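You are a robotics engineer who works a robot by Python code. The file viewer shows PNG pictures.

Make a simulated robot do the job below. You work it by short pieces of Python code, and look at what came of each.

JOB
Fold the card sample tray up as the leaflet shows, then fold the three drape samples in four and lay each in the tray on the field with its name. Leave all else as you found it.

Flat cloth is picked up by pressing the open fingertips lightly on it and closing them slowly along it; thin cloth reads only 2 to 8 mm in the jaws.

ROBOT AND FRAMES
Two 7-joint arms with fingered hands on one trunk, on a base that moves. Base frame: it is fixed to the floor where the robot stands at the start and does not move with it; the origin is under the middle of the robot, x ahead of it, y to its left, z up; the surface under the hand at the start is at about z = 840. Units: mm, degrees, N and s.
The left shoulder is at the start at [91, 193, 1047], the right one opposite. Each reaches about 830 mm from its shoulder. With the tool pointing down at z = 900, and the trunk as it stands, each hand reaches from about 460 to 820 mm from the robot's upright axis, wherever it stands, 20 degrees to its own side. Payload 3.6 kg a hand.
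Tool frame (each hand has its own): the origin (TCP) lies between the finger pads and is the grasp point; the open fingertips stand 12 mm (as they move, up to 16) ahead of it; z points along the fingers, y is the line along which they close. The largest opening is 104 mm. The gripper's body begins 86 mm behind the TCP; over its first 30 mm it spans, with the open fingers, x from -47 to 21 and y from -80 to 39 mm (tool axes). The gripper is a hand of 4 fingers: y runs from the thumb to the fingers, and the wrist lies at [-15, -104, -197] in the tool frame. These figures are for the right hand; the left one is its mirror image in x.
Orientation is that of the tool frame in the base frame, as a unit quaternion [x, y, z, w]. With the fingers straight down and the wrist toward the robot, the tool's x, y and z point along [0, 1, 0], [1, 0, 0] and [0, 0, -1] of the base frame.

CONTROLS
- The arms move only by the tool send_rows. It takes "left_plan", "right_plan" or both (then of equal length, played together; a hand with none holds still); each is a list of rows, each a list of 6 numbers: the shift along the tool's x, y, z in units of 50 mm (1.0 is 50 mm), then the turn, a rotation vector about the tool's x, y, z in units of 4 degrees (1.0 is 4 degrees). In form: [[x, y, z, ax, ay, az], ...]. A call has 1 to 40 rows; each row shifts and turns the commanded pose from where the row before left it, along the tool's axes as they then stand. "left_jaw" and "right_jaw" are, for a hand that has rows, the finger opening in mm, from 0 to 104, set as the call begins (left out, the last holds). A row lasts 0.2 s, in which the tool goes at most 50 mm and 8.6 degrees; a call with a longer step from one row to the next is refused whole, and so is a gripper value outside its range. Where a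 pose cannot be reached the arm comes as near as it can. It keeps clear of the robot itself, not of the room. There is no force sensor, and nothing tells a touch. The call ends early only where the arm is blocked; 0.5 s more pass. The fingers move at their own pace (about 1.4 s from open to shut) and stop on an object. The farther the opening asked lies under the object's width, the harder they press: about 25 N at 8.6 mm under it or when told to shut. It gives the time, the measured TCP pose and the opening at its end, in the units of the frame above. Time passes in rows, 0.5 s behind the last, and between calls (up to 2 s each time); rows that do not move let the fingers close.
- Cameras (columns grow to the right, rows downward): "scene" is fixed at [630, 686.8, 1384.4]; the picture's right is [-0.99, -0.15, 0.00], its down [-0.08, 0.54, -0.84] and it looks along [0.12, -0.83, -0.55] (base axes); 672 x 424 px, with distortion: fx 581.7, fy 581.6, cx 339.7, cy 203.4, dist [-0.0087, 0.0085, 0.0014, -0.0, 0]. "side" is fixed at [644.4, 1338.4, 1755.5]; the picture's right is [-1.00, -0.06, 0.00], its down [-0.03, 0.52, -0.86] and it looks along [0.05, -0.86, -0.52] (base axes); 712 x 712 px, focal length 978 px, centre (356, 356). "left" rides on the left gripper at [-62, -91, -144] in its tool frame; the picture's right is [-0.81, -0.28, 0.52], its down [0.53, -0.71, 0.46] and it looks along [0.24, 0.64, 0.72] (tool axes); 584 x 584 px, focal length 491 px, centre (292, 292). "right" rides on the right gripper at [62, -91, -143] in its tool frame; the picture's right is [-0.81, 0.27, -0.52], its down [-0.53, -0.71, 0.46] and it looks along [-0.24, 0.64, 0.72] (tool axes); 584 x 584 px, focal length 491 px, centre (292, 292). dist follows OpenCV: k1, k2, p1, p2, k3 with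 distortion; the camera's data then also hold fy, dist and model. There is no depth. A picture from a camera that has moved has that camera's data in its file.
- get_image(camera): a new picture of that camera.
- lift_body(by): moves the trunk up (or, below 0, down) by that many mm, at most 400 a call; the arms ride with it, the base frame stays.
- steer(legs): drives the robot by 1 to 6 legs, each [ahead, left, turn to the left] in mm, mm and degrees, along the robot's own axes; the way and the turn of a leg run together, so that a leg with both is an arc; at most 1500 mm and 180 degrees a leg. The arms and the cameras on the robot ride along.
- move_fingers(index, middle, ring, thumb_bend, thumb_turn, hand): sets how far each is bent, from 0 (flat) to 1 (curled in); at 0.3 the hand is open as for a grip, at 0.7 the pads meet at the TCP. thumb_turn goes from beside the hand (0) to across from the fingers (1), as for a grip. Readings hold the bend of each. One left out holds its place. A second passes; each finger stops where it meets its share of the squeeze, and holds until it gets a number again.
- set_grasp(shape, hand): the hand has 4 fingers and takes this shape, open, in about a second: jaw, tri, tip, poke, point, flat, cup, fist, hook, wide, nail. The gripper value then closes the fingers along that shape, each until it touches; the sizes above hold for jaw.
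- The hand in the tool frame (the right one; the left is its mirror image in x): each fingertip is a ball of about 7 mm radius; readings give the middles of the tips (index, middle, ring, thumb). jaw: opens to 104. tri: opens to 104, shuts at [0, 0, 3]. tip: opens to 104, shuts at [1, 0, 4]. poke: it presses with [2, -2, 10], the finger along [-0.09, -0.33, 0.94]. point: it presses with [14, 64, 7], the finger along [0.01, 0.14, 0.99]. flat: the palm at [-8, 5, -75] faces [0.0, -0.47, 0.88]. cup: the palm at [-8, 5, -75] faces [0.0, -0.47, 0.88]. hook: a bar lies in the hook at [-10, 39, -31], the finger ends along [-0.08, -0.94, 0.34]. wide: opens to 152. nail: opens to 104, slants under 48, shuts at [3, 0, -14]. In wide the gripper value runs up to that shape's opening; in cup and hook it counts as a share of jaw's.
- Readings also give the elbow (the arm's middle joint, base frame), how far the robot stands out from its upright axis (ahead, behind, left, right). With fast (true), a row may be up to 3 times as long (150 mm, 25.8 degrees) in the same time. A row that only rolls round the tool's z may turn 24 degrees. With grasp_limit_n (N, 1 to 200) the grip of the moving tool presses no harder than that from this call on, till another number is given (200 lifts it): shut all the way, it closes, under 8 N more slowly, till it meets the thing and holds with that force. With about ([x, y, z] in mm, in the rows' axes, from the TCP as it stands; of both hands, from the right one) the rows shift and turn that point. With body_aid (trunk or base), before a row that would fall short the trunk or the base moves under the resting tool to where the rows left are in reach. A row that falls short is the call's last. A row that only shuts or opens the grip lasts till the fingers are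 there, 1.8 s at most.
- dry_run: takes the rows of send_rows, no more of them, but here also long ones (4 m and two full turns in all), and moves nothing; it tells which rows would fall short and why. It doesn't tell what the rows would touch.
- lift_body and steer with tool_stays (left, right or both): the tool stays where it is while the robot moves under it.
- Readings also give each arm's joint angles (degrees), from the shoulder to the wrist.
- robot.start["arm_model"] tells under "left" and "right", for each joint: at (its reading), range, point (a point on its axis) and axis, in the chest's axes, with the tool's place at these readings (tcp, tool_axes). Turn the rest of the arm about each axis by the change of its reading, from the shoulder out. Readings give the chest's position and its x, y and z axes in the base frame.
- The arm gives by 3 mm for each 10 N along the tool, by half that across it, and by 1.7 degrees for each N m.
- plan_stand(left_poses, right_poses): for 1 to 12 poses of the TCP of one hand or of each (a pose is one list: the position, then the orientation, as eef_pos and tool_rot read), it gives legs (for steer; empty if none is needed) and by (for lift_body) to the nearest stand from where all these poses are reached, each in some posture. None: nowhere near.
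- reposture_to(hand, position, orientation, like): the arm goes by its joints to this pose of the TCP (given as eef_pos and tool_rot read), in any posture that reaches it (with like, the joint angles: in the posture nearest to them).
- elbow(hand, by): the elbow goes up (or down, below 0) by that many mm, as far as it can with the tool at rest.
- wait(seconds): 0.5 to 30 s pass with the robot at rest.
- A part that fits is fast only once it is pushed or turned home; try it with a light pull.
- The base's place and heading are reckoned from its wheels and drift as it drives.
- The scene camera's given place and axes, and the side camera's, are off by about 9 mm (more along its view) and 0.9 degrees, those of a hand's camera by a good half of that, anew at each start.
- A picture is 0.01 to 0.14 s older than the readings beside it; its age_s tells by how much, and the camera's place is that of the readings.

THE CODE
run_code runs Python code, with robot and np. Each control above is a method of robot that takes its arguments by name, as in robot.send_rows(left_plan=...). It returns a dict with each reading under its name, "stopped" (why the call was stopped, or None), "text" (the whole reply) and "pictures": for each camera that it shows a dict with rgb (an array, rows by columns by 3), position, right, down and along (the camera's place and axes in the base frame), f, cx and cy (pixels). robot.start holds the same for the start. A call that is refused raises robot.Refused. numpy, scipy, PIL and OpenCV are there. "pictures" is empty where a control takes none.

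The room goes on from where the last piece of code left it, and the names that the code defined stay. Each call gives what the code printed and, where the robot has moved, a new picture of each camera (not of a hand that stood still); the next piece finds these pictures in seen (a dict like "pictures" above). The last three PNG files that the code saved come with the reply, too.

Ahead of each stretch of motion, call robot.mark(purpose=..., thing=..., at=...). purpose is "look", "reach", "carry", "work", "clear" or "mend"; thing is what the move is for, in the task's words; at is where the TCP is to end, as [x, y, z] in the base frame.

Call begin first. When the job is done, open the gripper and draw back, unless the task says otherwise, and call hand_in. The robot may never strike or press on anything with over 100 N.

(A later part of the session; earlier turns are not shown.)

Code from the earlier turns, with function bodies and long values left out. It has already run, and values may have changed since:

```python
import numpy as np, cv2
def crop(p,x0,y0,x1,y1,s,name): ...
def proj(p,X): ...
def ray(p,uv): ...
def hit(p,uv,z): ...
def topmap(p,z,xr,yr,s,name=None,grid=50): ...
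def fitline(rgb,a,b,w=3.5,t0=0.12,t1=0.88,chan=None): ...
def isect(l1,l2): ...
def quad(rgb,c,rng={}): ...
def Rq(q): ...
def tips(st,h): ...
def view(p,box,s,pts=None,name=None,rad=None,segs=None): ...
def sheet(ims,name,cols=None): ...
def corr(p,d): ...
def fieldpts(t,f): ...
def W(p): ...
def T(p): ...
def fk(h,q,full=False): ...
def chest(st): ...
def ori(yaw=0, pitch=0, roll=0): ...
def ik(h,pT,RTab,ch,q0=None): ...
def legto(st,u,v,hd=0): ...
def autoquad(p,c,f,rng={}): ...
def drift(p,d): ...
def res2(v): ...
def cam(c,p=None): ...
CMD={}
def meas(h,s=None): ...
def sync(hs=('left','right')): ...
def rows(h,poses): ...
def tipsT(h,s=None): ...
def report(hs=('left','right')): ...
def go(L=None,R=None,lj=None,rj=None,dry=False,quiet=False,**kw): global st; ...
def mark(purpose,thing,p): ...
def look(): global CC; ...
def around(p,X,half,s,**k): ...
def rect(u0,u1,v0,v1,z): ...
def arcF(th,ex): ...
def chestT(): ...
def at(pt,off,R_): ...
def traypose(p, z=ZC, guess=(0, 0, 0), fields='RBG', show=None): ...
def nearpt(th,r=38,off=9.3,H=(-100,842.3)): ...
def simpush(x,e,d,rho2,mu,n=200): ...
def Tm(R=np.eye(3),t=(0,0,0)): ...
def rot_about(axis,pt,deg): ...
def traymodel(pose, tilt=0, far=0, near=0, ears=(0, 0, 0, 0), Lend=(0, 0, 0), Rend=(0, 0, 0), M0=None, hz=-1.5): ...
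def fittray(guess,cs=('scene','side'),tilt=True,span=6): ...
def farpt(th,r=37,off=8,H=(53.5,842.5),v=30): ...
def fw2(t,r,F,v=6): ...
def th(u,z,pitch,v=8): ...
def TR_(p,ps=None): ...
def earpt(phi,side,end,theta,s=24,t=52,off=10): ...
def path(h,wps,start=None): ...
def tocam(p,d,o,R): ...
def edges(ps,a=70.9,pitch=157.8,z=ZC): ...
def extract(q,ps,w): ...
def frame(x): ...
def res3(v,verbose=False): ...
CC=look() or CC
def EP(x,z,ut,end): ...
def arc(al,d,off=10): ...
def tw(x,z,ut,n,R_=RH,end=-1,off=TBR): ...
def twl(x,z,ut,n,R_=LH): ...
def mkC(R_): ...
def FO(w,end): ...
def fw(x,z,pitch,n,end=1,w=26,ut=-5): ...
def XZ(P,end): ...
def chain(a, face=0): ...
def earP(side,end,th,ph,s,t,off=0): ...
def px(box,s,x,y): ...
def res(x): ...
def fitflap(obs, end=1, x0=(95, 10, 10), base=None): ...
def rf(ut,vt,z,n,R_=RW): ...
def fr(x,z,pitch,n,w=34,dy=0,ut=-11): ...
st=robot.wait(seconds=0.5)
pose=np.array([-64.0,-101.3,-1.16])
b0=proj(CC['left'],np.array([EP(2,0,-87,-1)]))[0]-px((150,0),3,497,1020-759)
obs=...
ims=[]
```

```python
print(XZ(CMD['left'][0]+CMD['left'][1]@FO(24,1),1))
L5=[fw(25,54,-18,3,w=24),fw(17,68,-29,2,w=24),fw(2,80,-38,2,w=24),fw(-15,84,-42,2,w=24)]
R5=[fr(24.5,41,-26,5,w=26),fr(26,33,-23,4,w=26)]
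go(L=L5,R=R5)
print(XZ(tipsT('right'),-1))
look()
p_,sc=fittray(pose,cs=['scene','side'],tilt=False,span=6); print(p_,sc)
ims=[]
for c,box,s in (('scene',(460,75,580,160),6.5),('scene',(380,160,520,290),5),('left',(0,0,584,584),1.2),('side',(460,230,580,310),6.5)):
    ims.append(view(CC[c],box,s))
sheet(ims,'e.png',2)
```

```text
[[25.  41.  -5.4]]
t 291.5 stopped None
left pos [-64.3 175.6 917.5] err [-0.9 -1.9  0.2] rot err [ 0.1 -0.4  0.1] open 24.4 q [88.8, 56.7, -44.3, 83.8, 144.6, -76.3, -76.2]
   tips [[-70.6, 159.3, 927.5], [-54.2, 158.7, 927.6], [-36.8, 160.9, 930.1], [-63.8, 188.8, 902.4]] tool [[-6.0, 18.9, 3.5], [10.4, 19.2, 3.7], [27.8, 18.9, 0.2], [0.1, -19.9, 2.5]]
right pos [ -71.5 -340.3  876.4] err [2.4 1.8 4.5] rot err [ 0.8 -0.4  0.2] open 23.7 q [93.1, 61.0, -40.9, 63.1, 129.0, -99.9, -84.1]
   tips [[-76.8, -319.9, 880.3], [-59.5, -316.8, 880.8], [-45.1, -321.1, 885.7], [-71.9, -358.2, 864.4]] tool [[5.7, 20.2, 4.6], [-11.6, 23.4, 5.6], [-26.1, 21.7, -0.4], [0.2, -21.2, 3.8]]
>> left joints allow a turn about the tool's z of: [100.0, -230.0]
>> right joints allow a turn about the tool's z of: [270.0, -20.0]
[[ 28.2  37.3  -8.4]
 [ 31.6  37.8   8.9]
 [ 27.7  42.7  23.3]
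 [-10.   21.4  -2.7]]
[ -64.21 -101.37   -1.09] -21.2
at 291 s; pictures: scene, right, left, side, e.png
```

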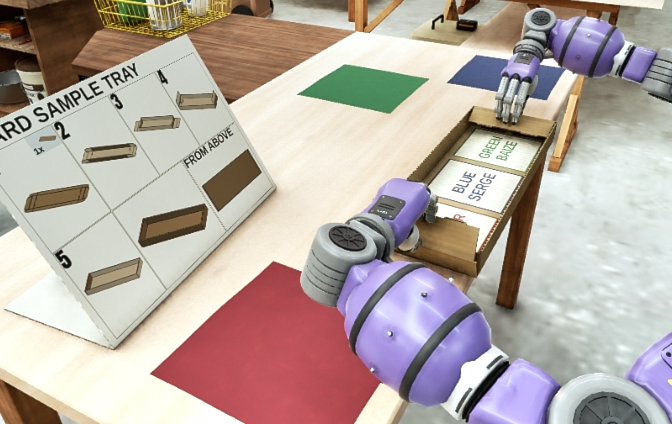

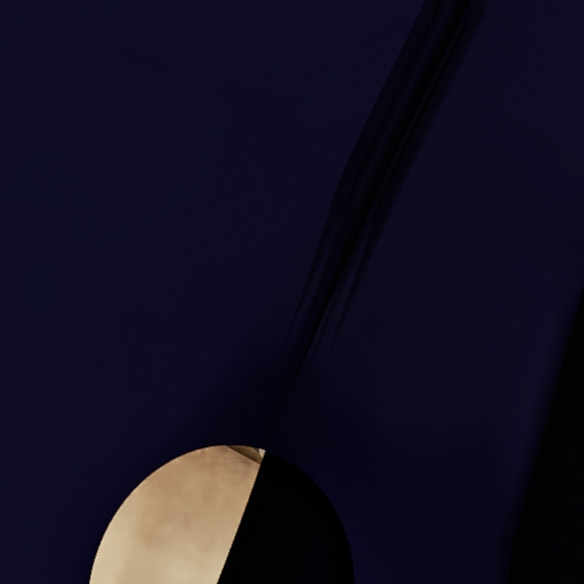

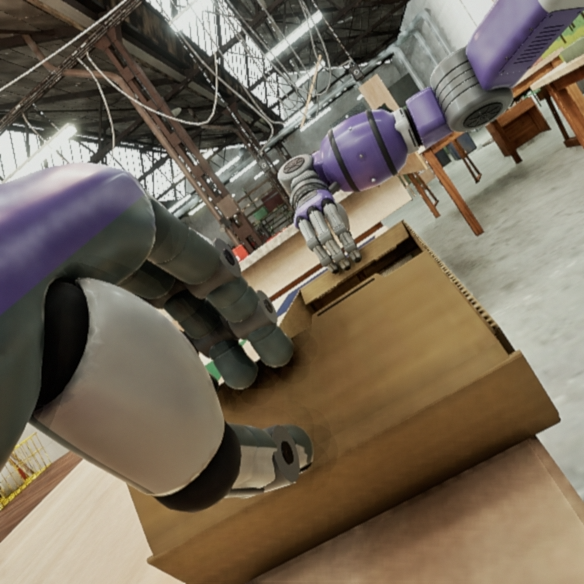

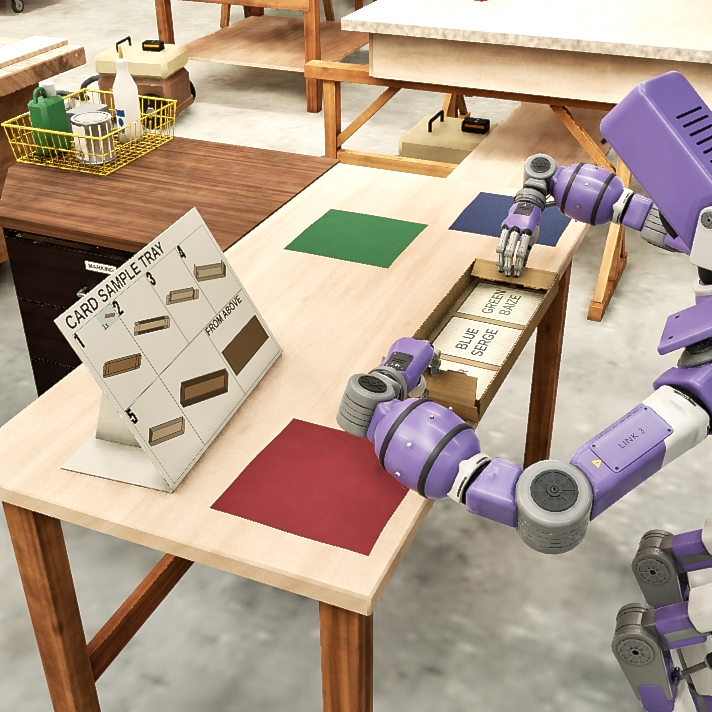

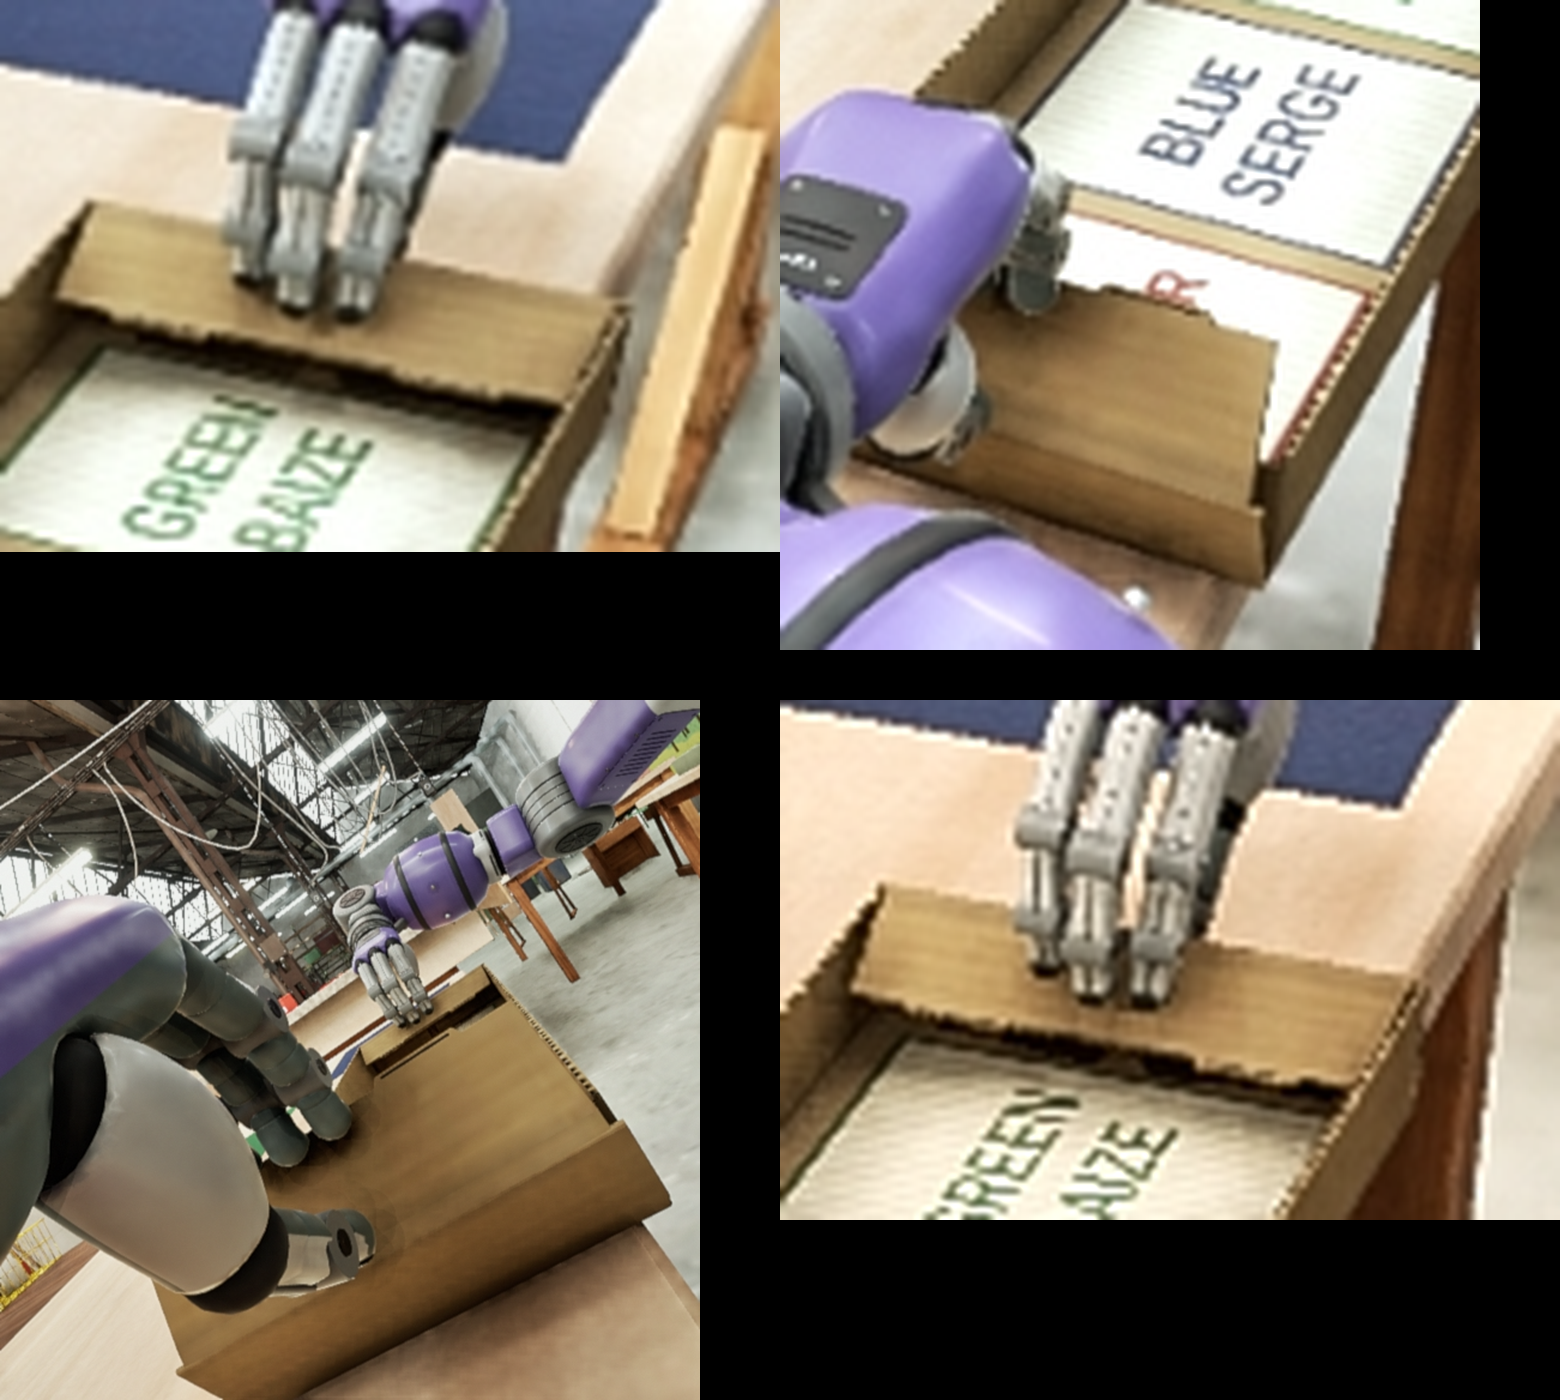

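```python
go(R=[fr(24,28,-17,2,w=19),fr(22.5,23,-10,2,w=19)],rj=19)
print(XZ(tipsT('right'),-1))
look(); im1=[view(CC['scene'],(460,75,580,160),6.5),view(CC['side'],(460,230,580,310),6.5)]
go(R=[fr(15,20,-3,3,w=11),fr(14.5,18.5,0,2,w=11)],rj=2)
print(XZ(tipsT('right'),-1)); print(st['text'])
look(); sheet(im1+[view(CC['scene'],(460,75,580,160),6.5),view(CC['side'],(460,230,580,310),6.5)],'e.png',2)
```

```text
t 292.8 stopped None
right pos [ -72.1 -341.5  871.4] err [1.8 1.1 4.3] rot err [ 0.4 -0.3  0.2] open 22.4 q [96.2, 62.3, -43.6, 71.7, 118.6, -97.7, -78.3]
   tips [[-78.1, -323.5, 870.1], [-59.9, -323.6, 871.4], [-43.3, -326.9, 874.4], [-73.2, -357.7, 866.4]] tool [[6.3, 17.4, 4.5], [-11.9, 17.8, 3.3], [-28.6, 15.3, -0.1], [0.8, -16.9, 2.0]]
>> right joints allow a turn about the tool's z of: [240.0, -90.0]
[[24.6 27.1 -9.6]
 [24.8 28.4  8.6]
 [21.8 31.4 25.3]
 [-9.6 23.4 -4. ]]
t 294.5 stopped None
right pos [ -71.5 -343.6  868.7] err [2.5 2.6 3.2] rot err [ 0.  -0.1  0.1] open 17.7 q [99.0, 62.2, -46.0, 77.3, 110.1, -97.9, -73.3]
   tips [[-77.4, -329.6, 864.8], [-61.0, -327.9, 865.9], [-42.9, -330.1, 869.2], [-72.0, -359.3, 866.5]] tool [[6.2, 13.9, 3.9], [-10.2, 15.9, 2.8], [-28.3, 14.0, -0.4], [0.2, -15.7, 2.2]]
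>> right joints allow a turn about the tool's z of: [230.0, -100.0]
[[ 18.5  21.8  -8.8]
 [ 20.5  22.9   7.6]
 [ 18.6  26.2  25.7]
 [-11.1  23.5  -2.7]]
t: 294.5
left_eef_pos: [622.3, 27.3, 917.2]
left_tool_rot: [0.919, -0.169, -0.061, 0.352]
left_opening: 24.4
left_shape: jaw
left_bend: [0.6, 0.61, 0.61, 0.6, 1.0]
left_fingertips: [[-6.0, 18.9, 3.5], [10.4, 19.2, 3.7], [27.8, 18.9, 0.2], [0.1, -19.9, 2.5]]
left_joint angles: [88.8, 56.7, -44.3, 83.7, 144.6, -76.3, -76.2]
left_elbow: [464.7, 369.7, 950.6]
right_eef_pos: [439.9, -457.9, 868.7]
right_tool_rot: [0.18, 0.984, 0.0, 0.001]
right_opening: 17.7
right_shape: jaw
right_bend: [0.65, 0.64, 0.65, 0.64, 1.0]
right_fingertips: [[6.2, 13.9, 3.9], [-10.2, 15.9, 2.8], [-28.3, 14.0, -0.4], [0.2, -15.7, 2.2]]
right_joint angles: [99.0, 62.2, -46.0, 77.3, 110.1, -97.9, -73.3]
right_elbow: [150.5, -475.2, 990.3]
right joints allow a turn about the tool's z of: [230.0, -100.0]
trunk travel left (down, up): [-275.0, 261.0]
robot x, y, heading: [74.0, 37.7, -19.9]
stands out: [578.0, 289.0, 515.0, 554.0]
chest position: [145.5, 13.6, 1058.0]
chest axes: [[0.765, -0.2791, -0.5804], [0.3425, 0.9395, -0.0003], [0.5454, -0.1986, 0.8143]]
at 294 s; pictures: scene, right, side, e.png
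```

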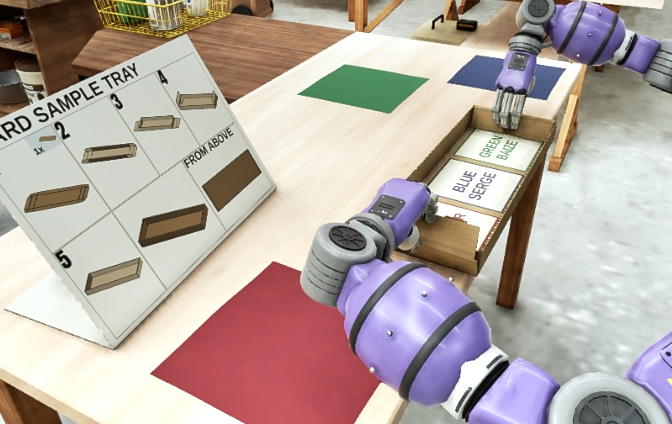

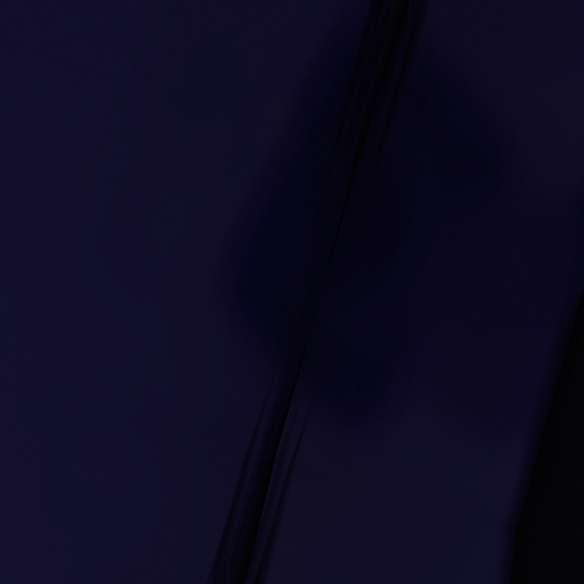

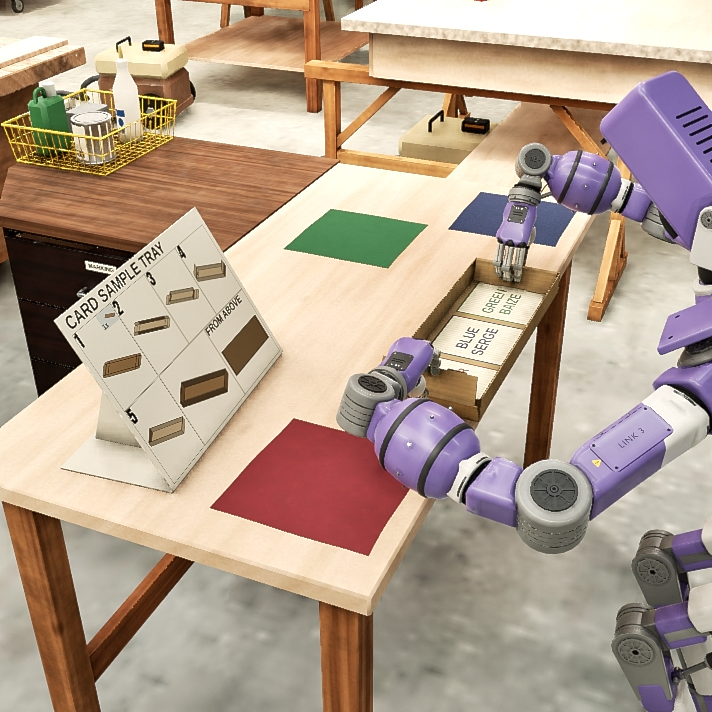

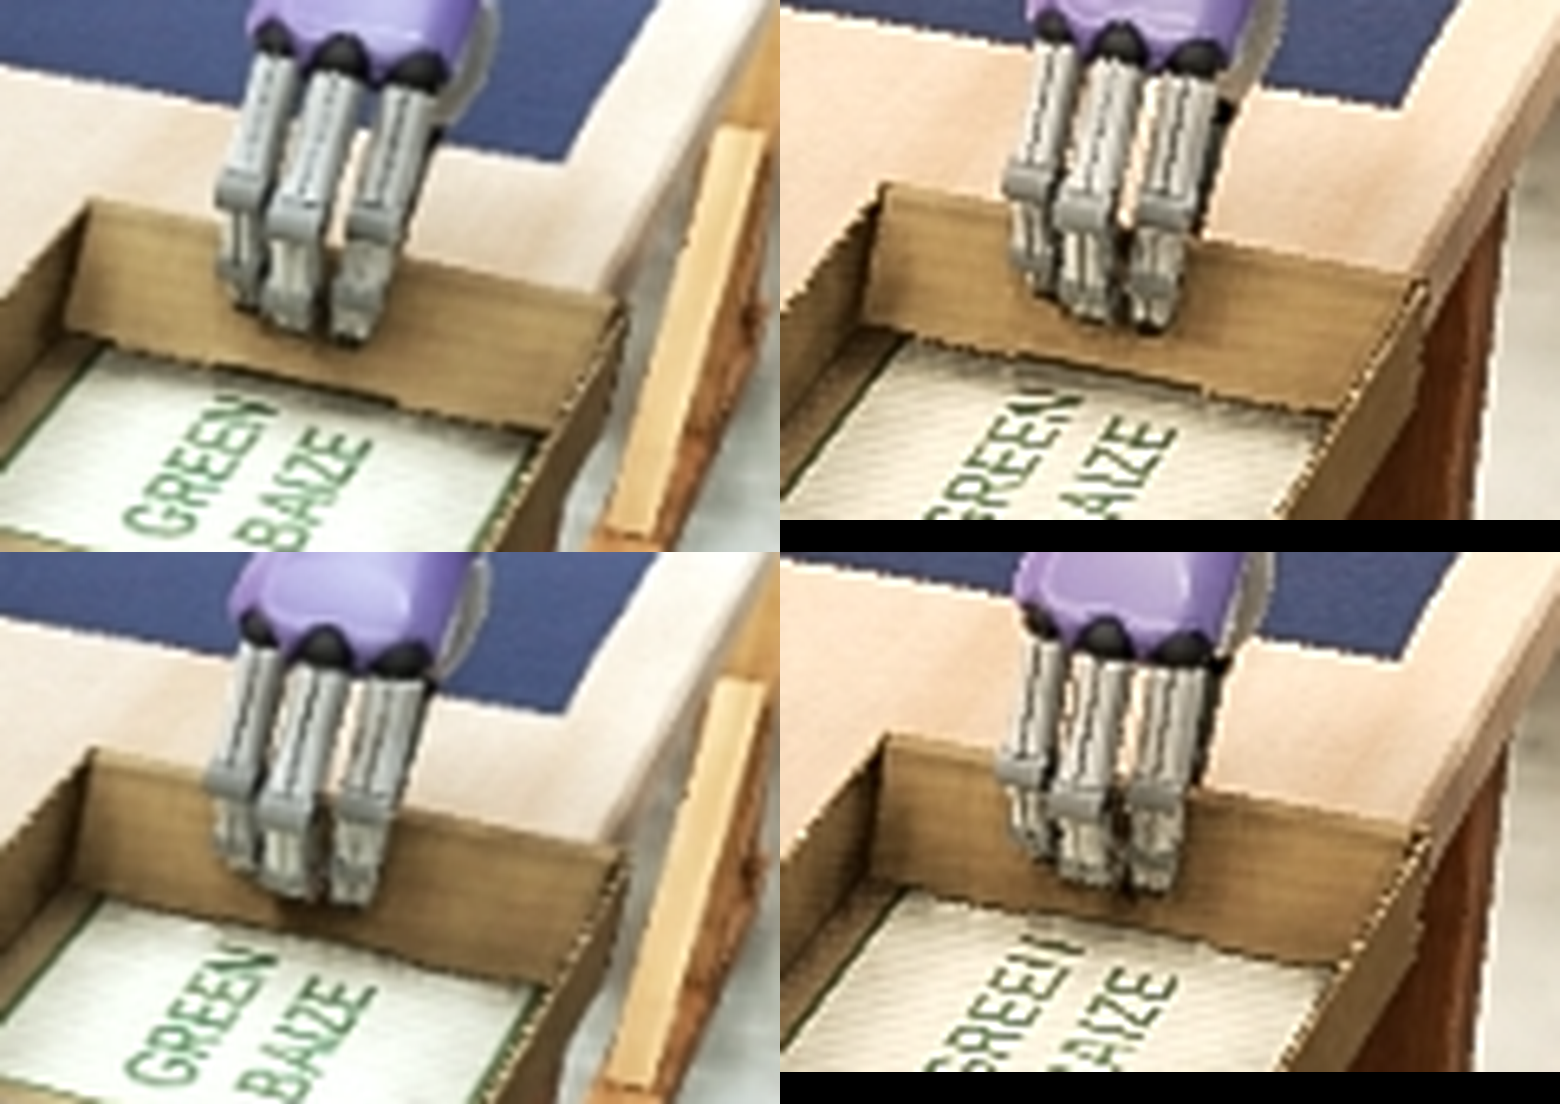

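```python
go(R=[fr(14,10,0,4,w=11),fr(14,10,0,2,w=11)],rj=0,grasp_limit_n=200)
print(XZ(tipsT('right'),-1))
look(); p_,sc=fittray(pose,cs=['scene','side'],tilt=False,span=4); print(p_,sc)
M=traymodel(p_,0,90,90,(90,90,90,90),Lend=(70,27,27),Rend=(90,90,90),hz=0); segs=[M[k] for k in ('R_in','G')]
sheet([view(CC['scene'],(460,75,580,160),6.5),view(CC['side'],(460,230,580,310),6.5),view(CC['scene'],(460,75,580,160),6.5,segs=segs),view(CC['left'],(270,190,440,320),4.3)],'e.png',2)
```

```text
t 296.2 stopped None
right pos [ -72.5 -343.9  867.6] err [ 1.4  2.8 10.6] rot err [ 0.4 -0.6 -0. ] open 16.5 q [98.4, 62.5, -45.6, 77.4, 110.4, -97.4, -73.8]
   tips [[-78.4, -329.8, 864.8], [-60.8, -329.0, 864.6], [-45.7, -331.3, 867.8], [-72.7, -357.7, 866.0]] tool [[6.2, 13.9, 2.8], [-11.4, 15.1, 3.2], [-26.6, 13.1, 0.2], [-0.1, -13.8, 1.5]]
>> right joints allow a turn about the tool's z of: [230.0, -100.0]
[[18.2 21.8 -9.8]
 [19.4 21.6  7.8]
 [17.4 24.8 23. ]
 [-9.5 23.  -3.5]]
[ -64.04 -104.32   -1.22] -21.7
at 296 s; pictures: scene, side, e.png
```

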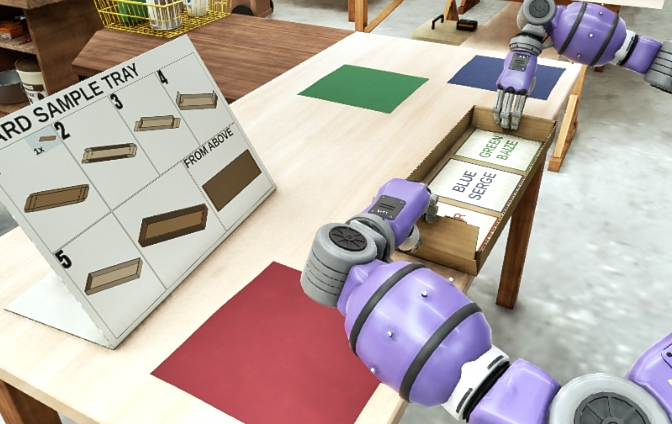

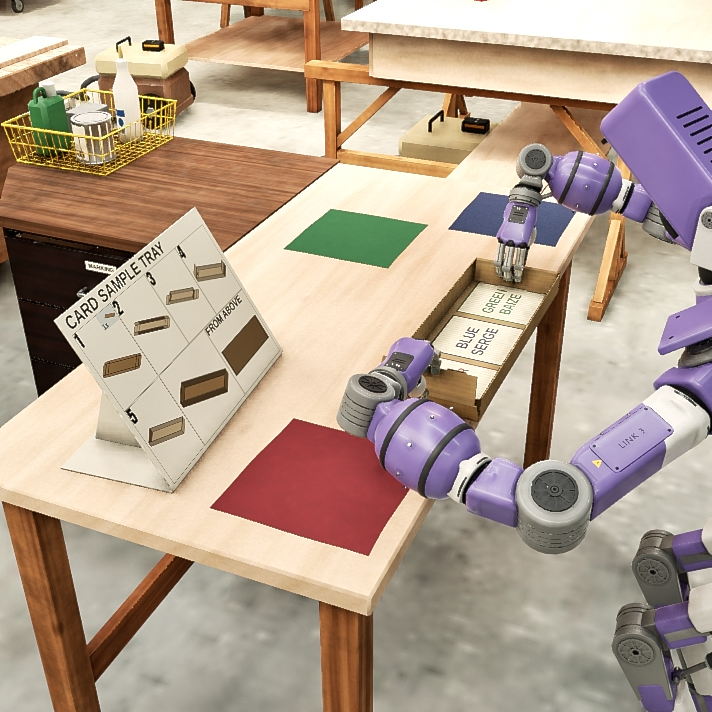

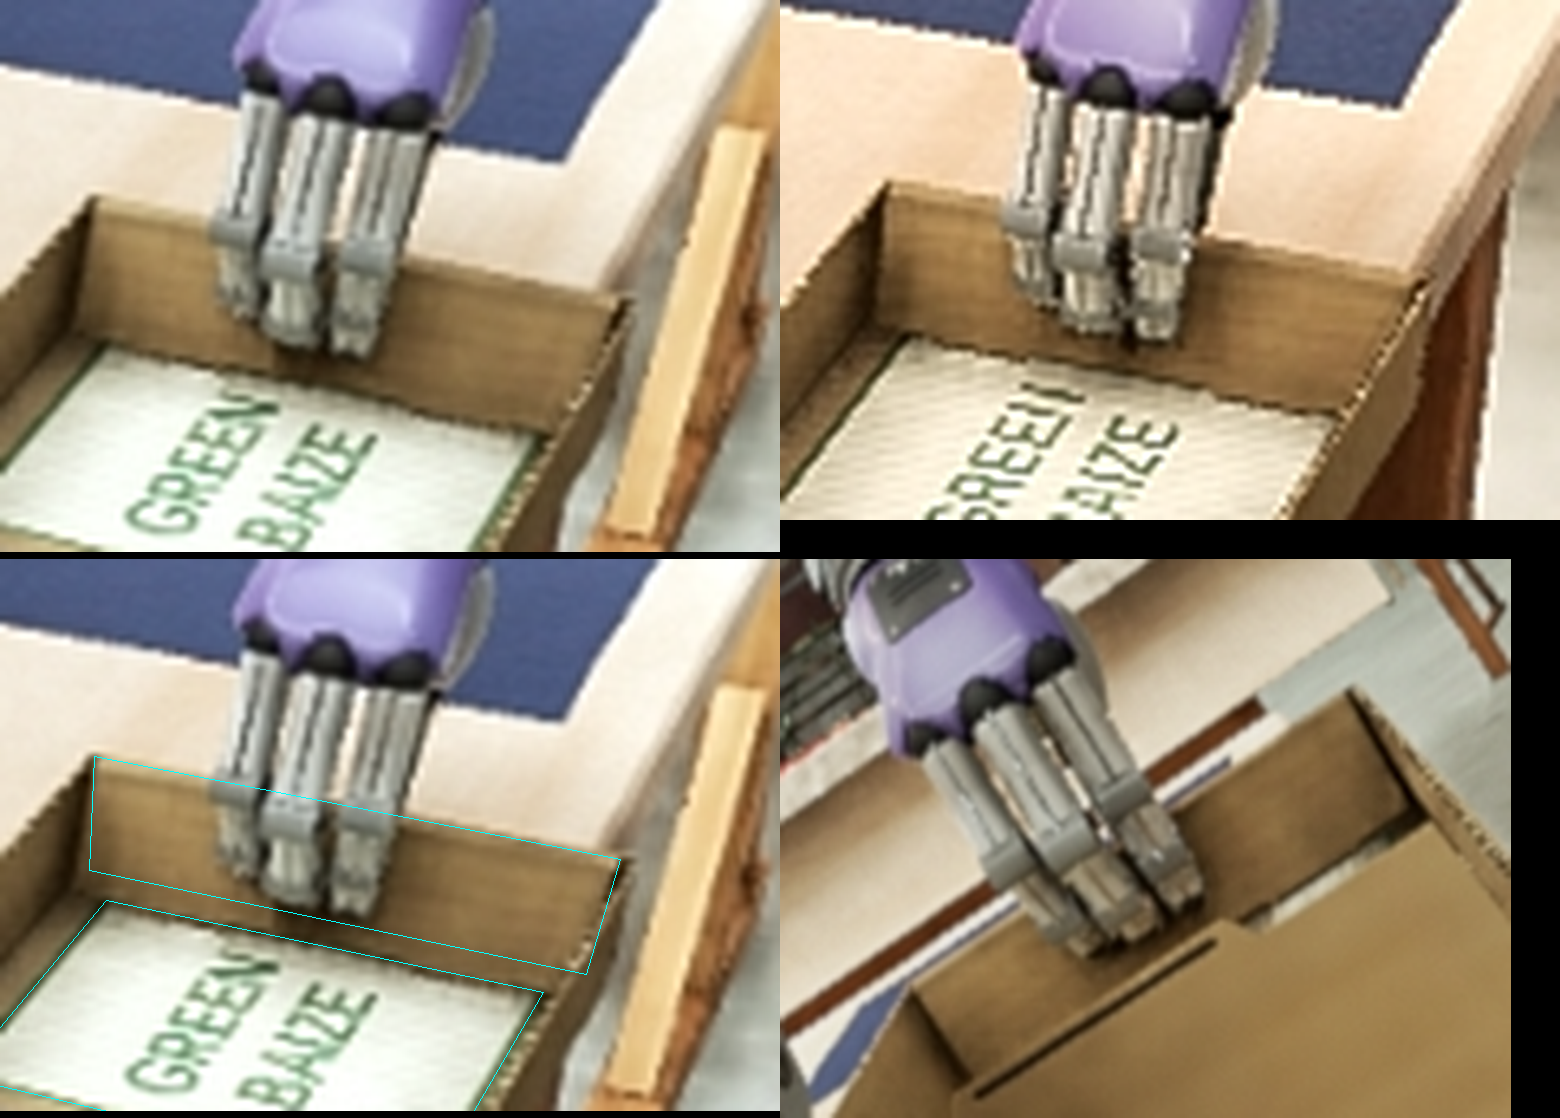

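```python
pose=np.array([-64.05,-104.3,-1.2])
def tr(x,z,pitch,n,end=-1,ut=-5): 
    R_=ori(-90*end+pose[2],pitch); return (at(EP(x,z,ut,end),(0,0,3),R_),R_,n)
print(XZ(CMD['right'][0]+CMD['right'][1]@[0,0,3.],-1))
go(R=[tr(4,20,-2,2),tr(4,21,-14,3),tr(4,21,-14,2)])
print(XZ(tipsT('right'),-1))
look(); p_,sc=fittray(pose,cs=['scene','side'],tilt=False,span=4); print(p_,sc)
M=traymodel(p_,0,90,90,(90,90,90,90),Lend=(70,27,27),Rend=(90,90,90),hz=0); segs=[M[k] for k in ('R_in','G')]
sheet([view(CC['scene'],(460,75,580,160),6.5),view(CC['side'],(460,230,580,310),6.5),view(CC['scene'],(460,75,580,160),6.5,segs=segs),view(CC['left'],(270,190,440,320),4.3)],'e.png',2)
```

```text
[[ 4.5 11.  -4.8]]
t 297.7 stopped None
right pos [ -71.9 -347.6  867.8] err [2.3 0.3 0.9] rot err [-0.1 -0.5  0.4] open 14.7 q [94.4, 61.6, -41.4, 67.8, 120.4, -99.3, -81.3]
   tips [[-79.5, -331.8, 867.4], [-60.3, -332.3, 868.4], [-43.4, -334.8, 870.8], [-72.9, -358.7, 863.8]] tool [[7.9, 15.1, 4.1], [-11.4, 15.1, 3.2], [-28.3, 13.4, 0.5], [0.9, -11.8, 1.2]]
>> right joints allow a turn about the tool's z of: [250.0, -80.0]
[[ 19.2  24.4 -10.7]
 [ 19.1  25.4   8.6]
 [ 16.9  27.8  25.5]
 [ -7.5  20.8  -3.5]]
[ -62.23 -104.21   -1.64] -20.2
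at 298 s; pictures: scene, right, side, e.png
```

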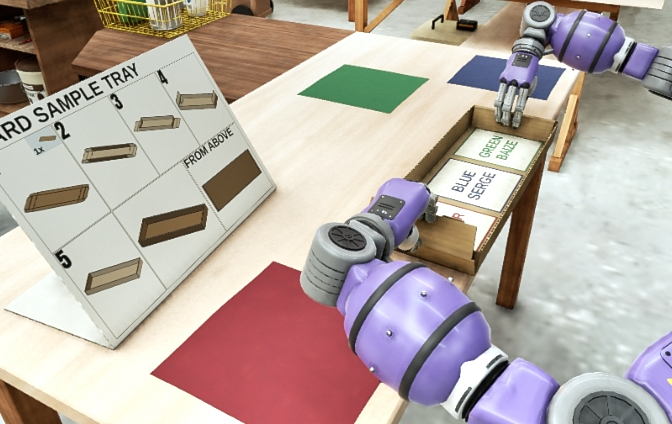

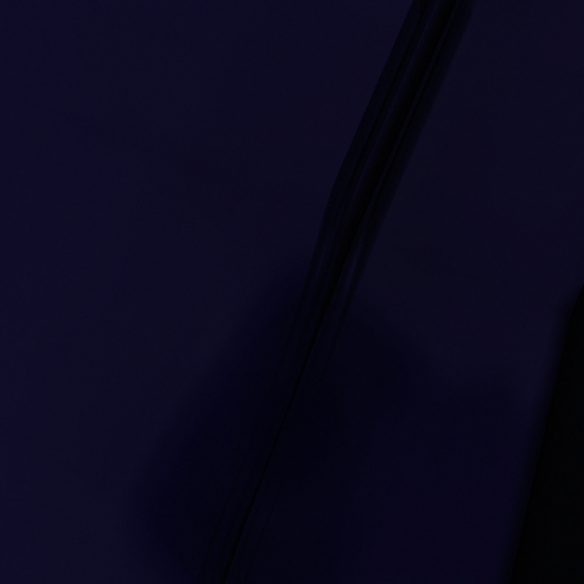

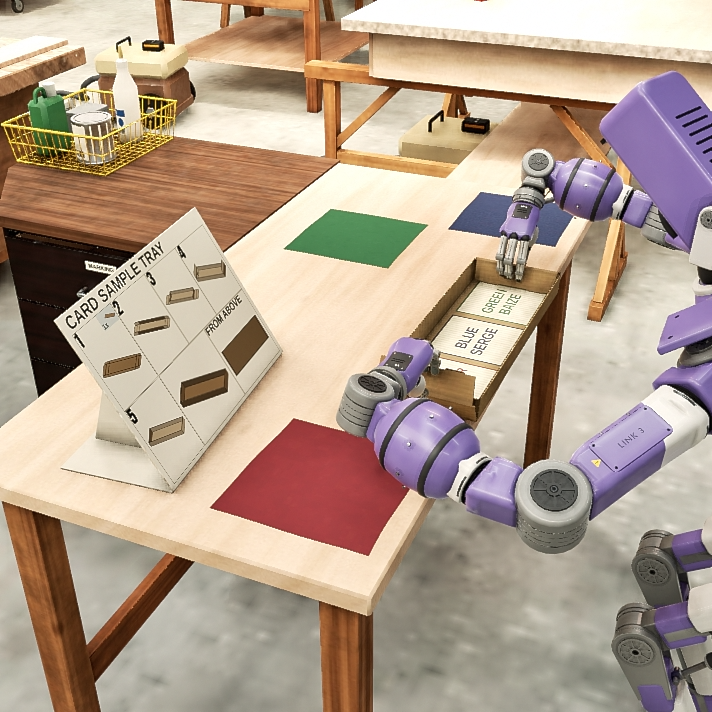

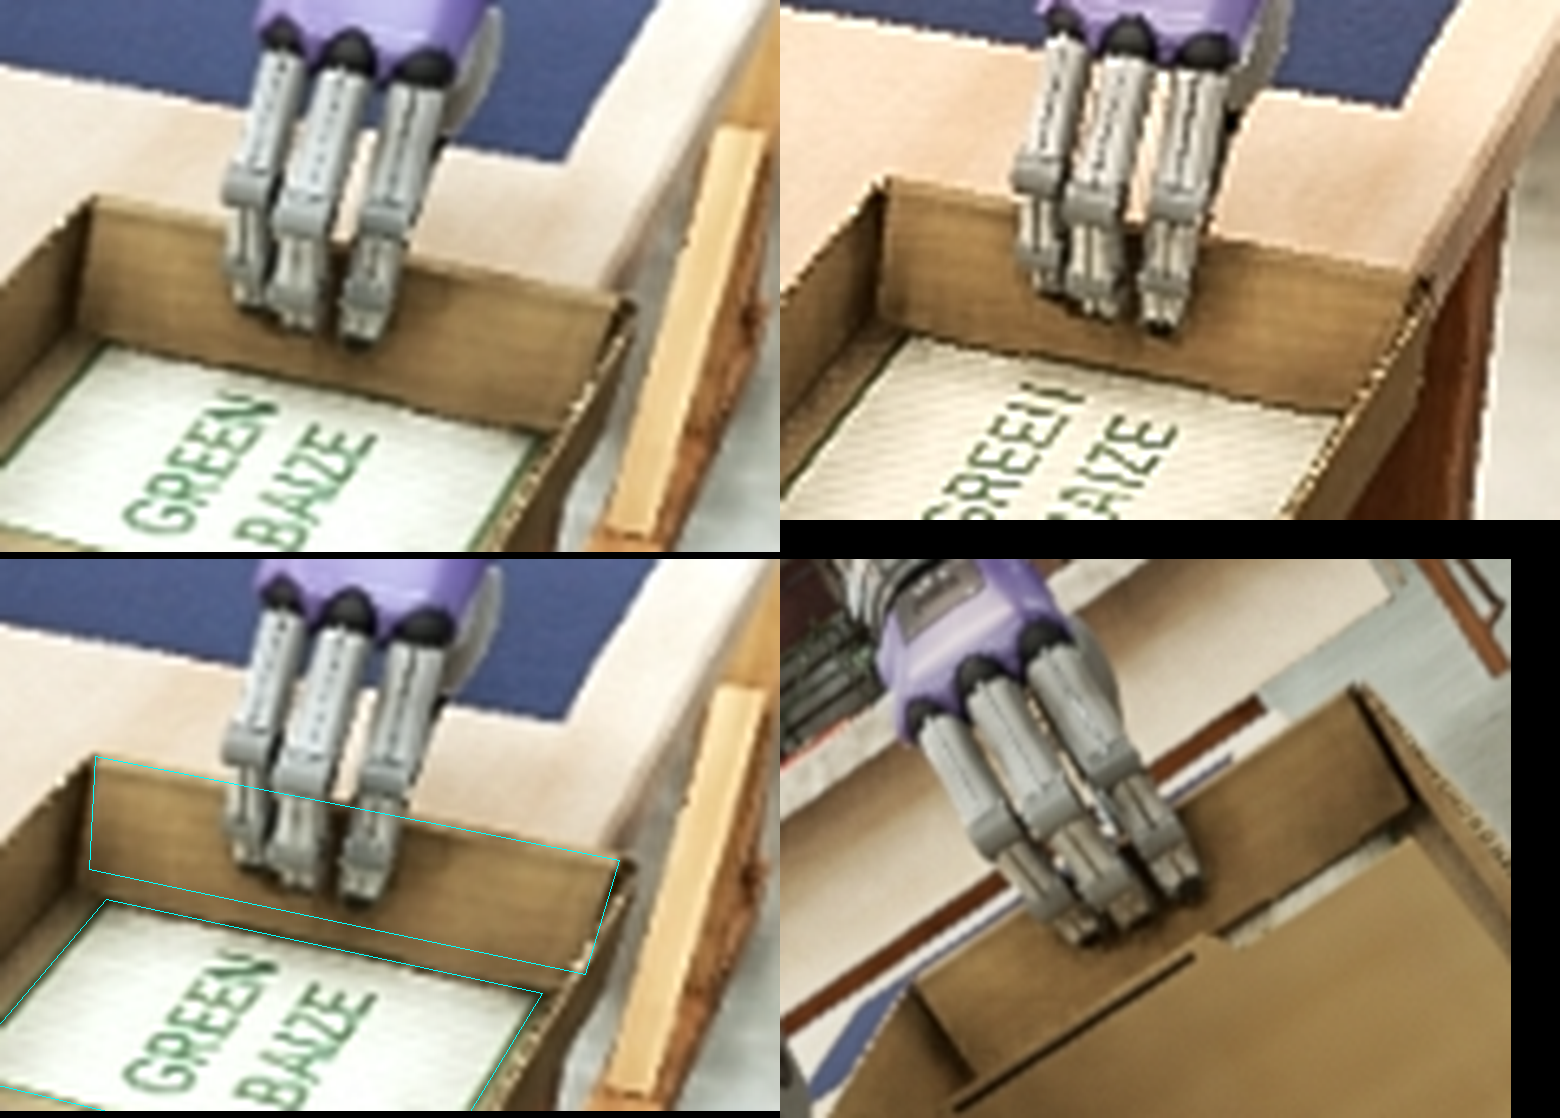

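```python
pose=np.array([-62.2,-104.2,-1.64])
print(XZ(CMD['right'][0]+CMD['right'][1]@[0,0,3.],-1))
W_=[tr(4,13,-6,2,ut=-6),tr(4.5,10,4,2,ut=-6),tr(5,8,13,2,ut=-6),tr(5,8,13,1,ut=-6)]
r=go(R=W_,dry=True)
if 'every row' in r['text']:
    go(R=W_)
    print(XZ(tipsT('right'),-1))
    look(); p_,sc=fittray(pose,cs=['scene','side'],tilt=False,span=4); print(p_,sc)
    M=traymodel(p_,0,90,90,(90,90,90,90),Lend=(70,27,27),Rend=(90,90,90),hz=0); segs=[M[k] for k in ('R_in','G')]
    sheet([view(CC['scene'],(460,75,580,160),6.5),view(CC['side'],(460,230,580,310),6.5),view(CC['right'],(0,0,584,584),1),view(CC['left'],(270,190,440,320),4.3)],'e.png',2)
```

```text
[[ 3.8 21.  -5. ]]
right rows 7 max step [4.1 5. ]
every row is in reach
right fingertips at the last pose, as now bent (base frame): [[434.0, -442.0, 847.0], [451.0, -449.0, 848.0], [467.0, -456.0, 851.0], [431.0, -468.0, 856.0]]
t 299.3 stopped None
right pos [ -73.5 -340.7  866.8] err [ 1.6  4.6 12.9] rot err [ 1.4 -0.9  0.1] open 14.5 q [102.4, 62.0, -50.1, 84.8, 101.2, -98.0, -66.4]
   tips [[-77.5, -330.0, 862.7], [-62.1, -328.6, 863.5], [-46.0, -331.5, 866.7], [-74.0, -358.8, 867.0]] tool [[4.4, 11.2, 1.8], [-11.0, 12.8, 0.9], [-27.2, 9.8, -1.5], [0.0, -17.8, 3.5]]
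>> right joints allow a turn about the tool's z of: [140.0, -110.0]
[[20.9 19.7 -8.8]
 [22.6 20.5  6.5]
 [20.2 23.7 22.7]
 [-7.9 24.  -4.5]]
[ -62.39 -104.38   -1.74] -20.0
at 299 s; pictures: scene, right, side, e.png
```

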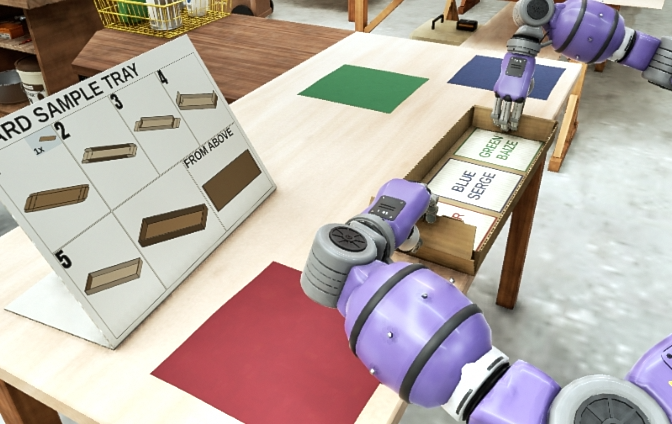

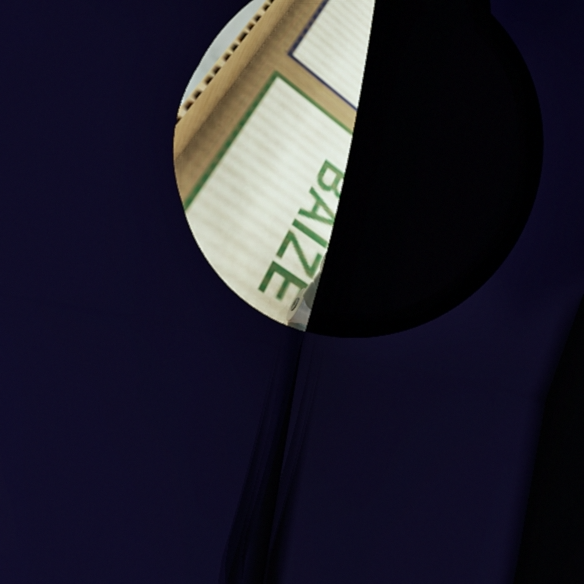

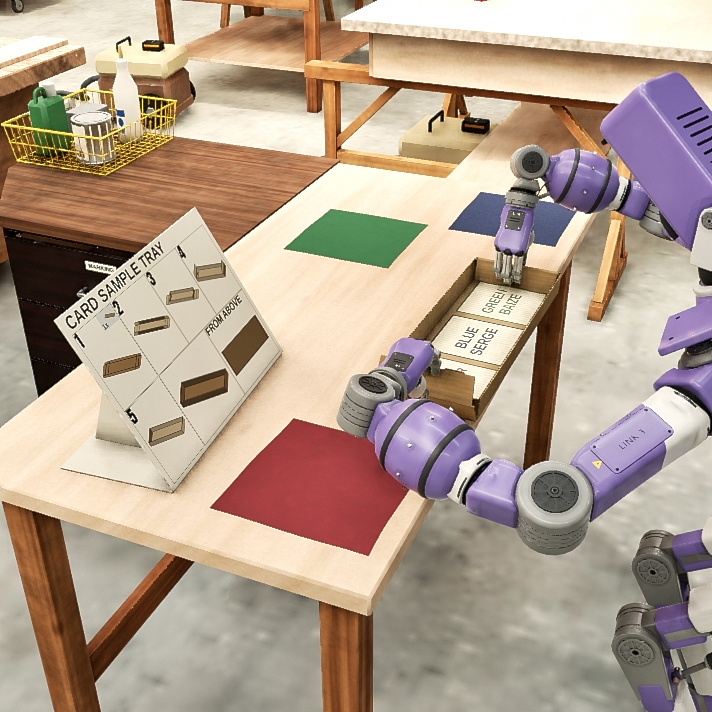

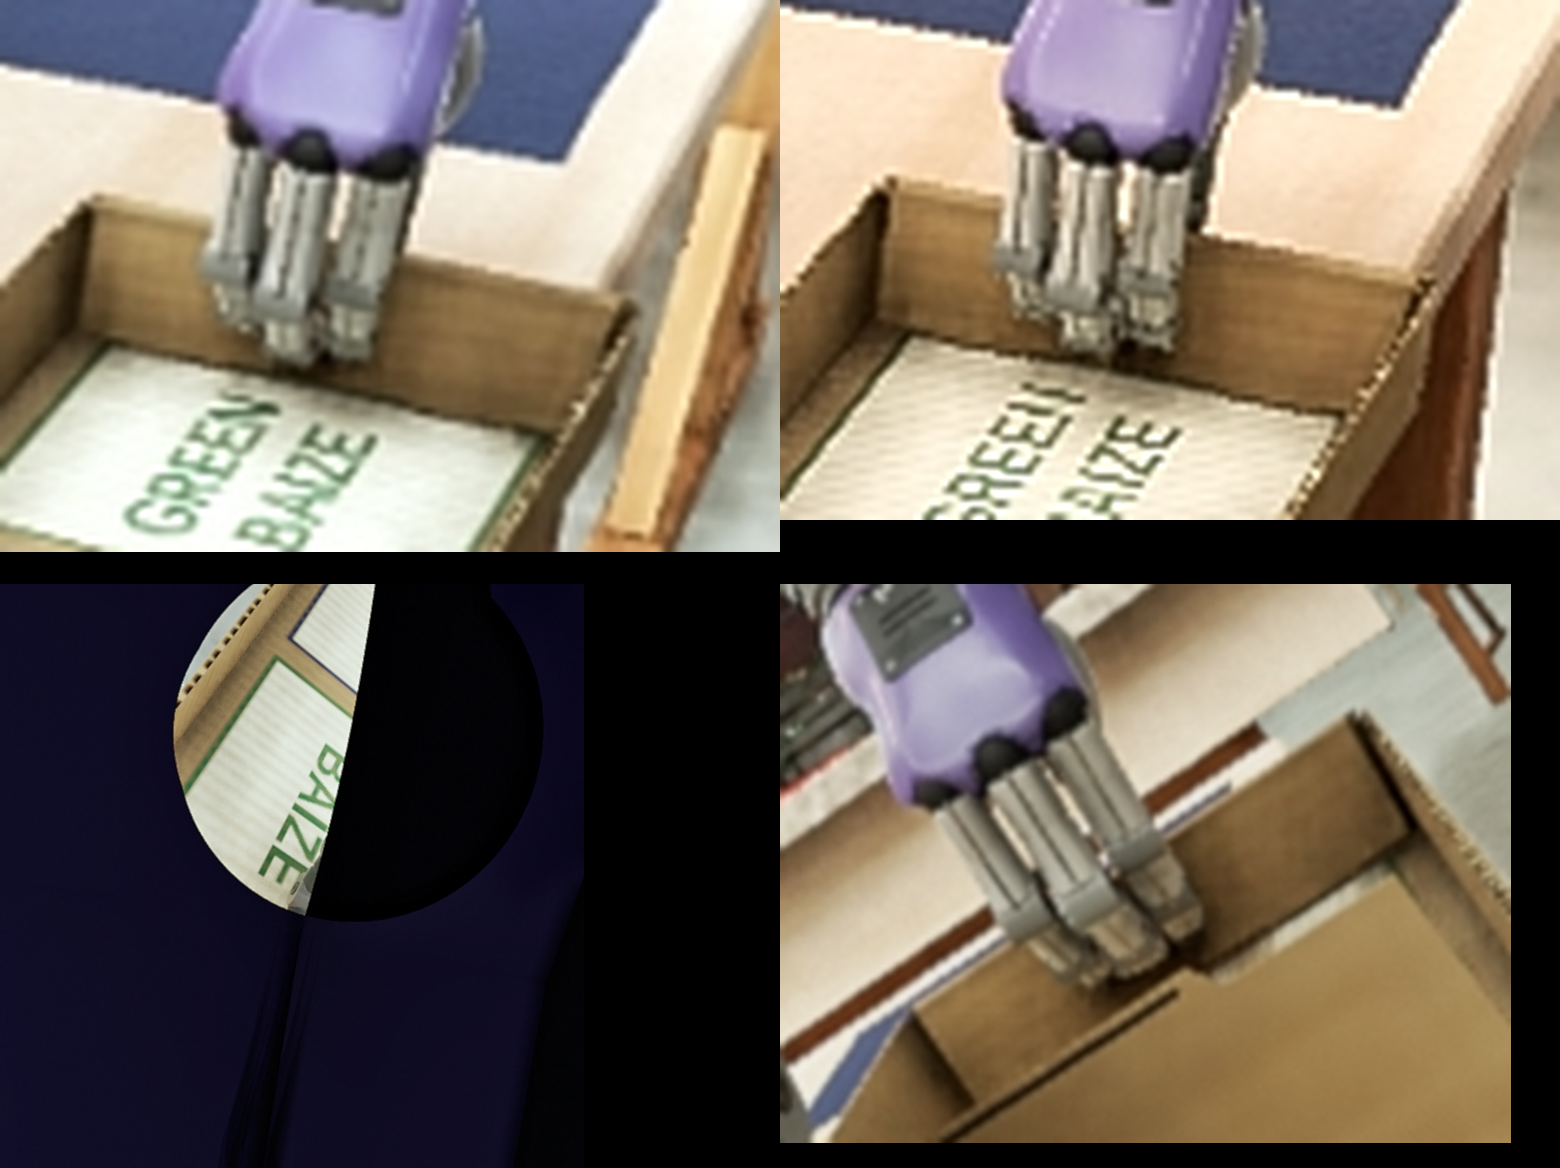

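```python
pose=np.array([-62.4,-104.3,-1.72])
W_=[tr(7,9,8,1,ut=-6),tr(9,10,0,2,ut=-6),tr(9,10,-8,2,ut=-6)]
go(R=W_,rj=24)
print(XZ(tipsT('right'),-1))
look(); p_,sc=fittray(pose,cs=['scene','side'],tilt=False,span=4); print(p_,sc)
sheet([view(CC['scene'],(460,75,580,160),6.5),view(CC['side'],(460,230,580,310),6.5),view(CC['left'],(270,190,440,320),4.3)],'e.png',2)
```

```text
t 301.5 stopped None
right pos [ -74.8 -342.3  856.3] err [0.8 0.1 0.3] rot err [-0.1 -0.4 -0. ] open 24.9 q [94.2, 63.6, -43.7, 75.0, 116.9, -95.3, -77.5]
   tips [[-80.2, -324.5, 856.1], [-64.1, -322.9, 856.5], [-46.5, -326.6, 858.4], [-74.8, -361.0, 850.7]] tool [[5.9, 17.5, 2.6], [-10.1, 19.6, 2.6], [-27.8, 16.7, 0.4], [-0.5, -19.2, 3.0]]
>> right joints allow a turn about the tool's z of: [250.0, -100.0]
[[ 26.4  13.1 -11.1]
 [ 28.5  13.5   4.9]
 [ 25.3  15.4  22.6]
 [ -9.9   7.7  -4.7]]
[ -62.26 -105.04   -2.25] -19.9
at 302 s; pictures: scene, right, side, e.png
```

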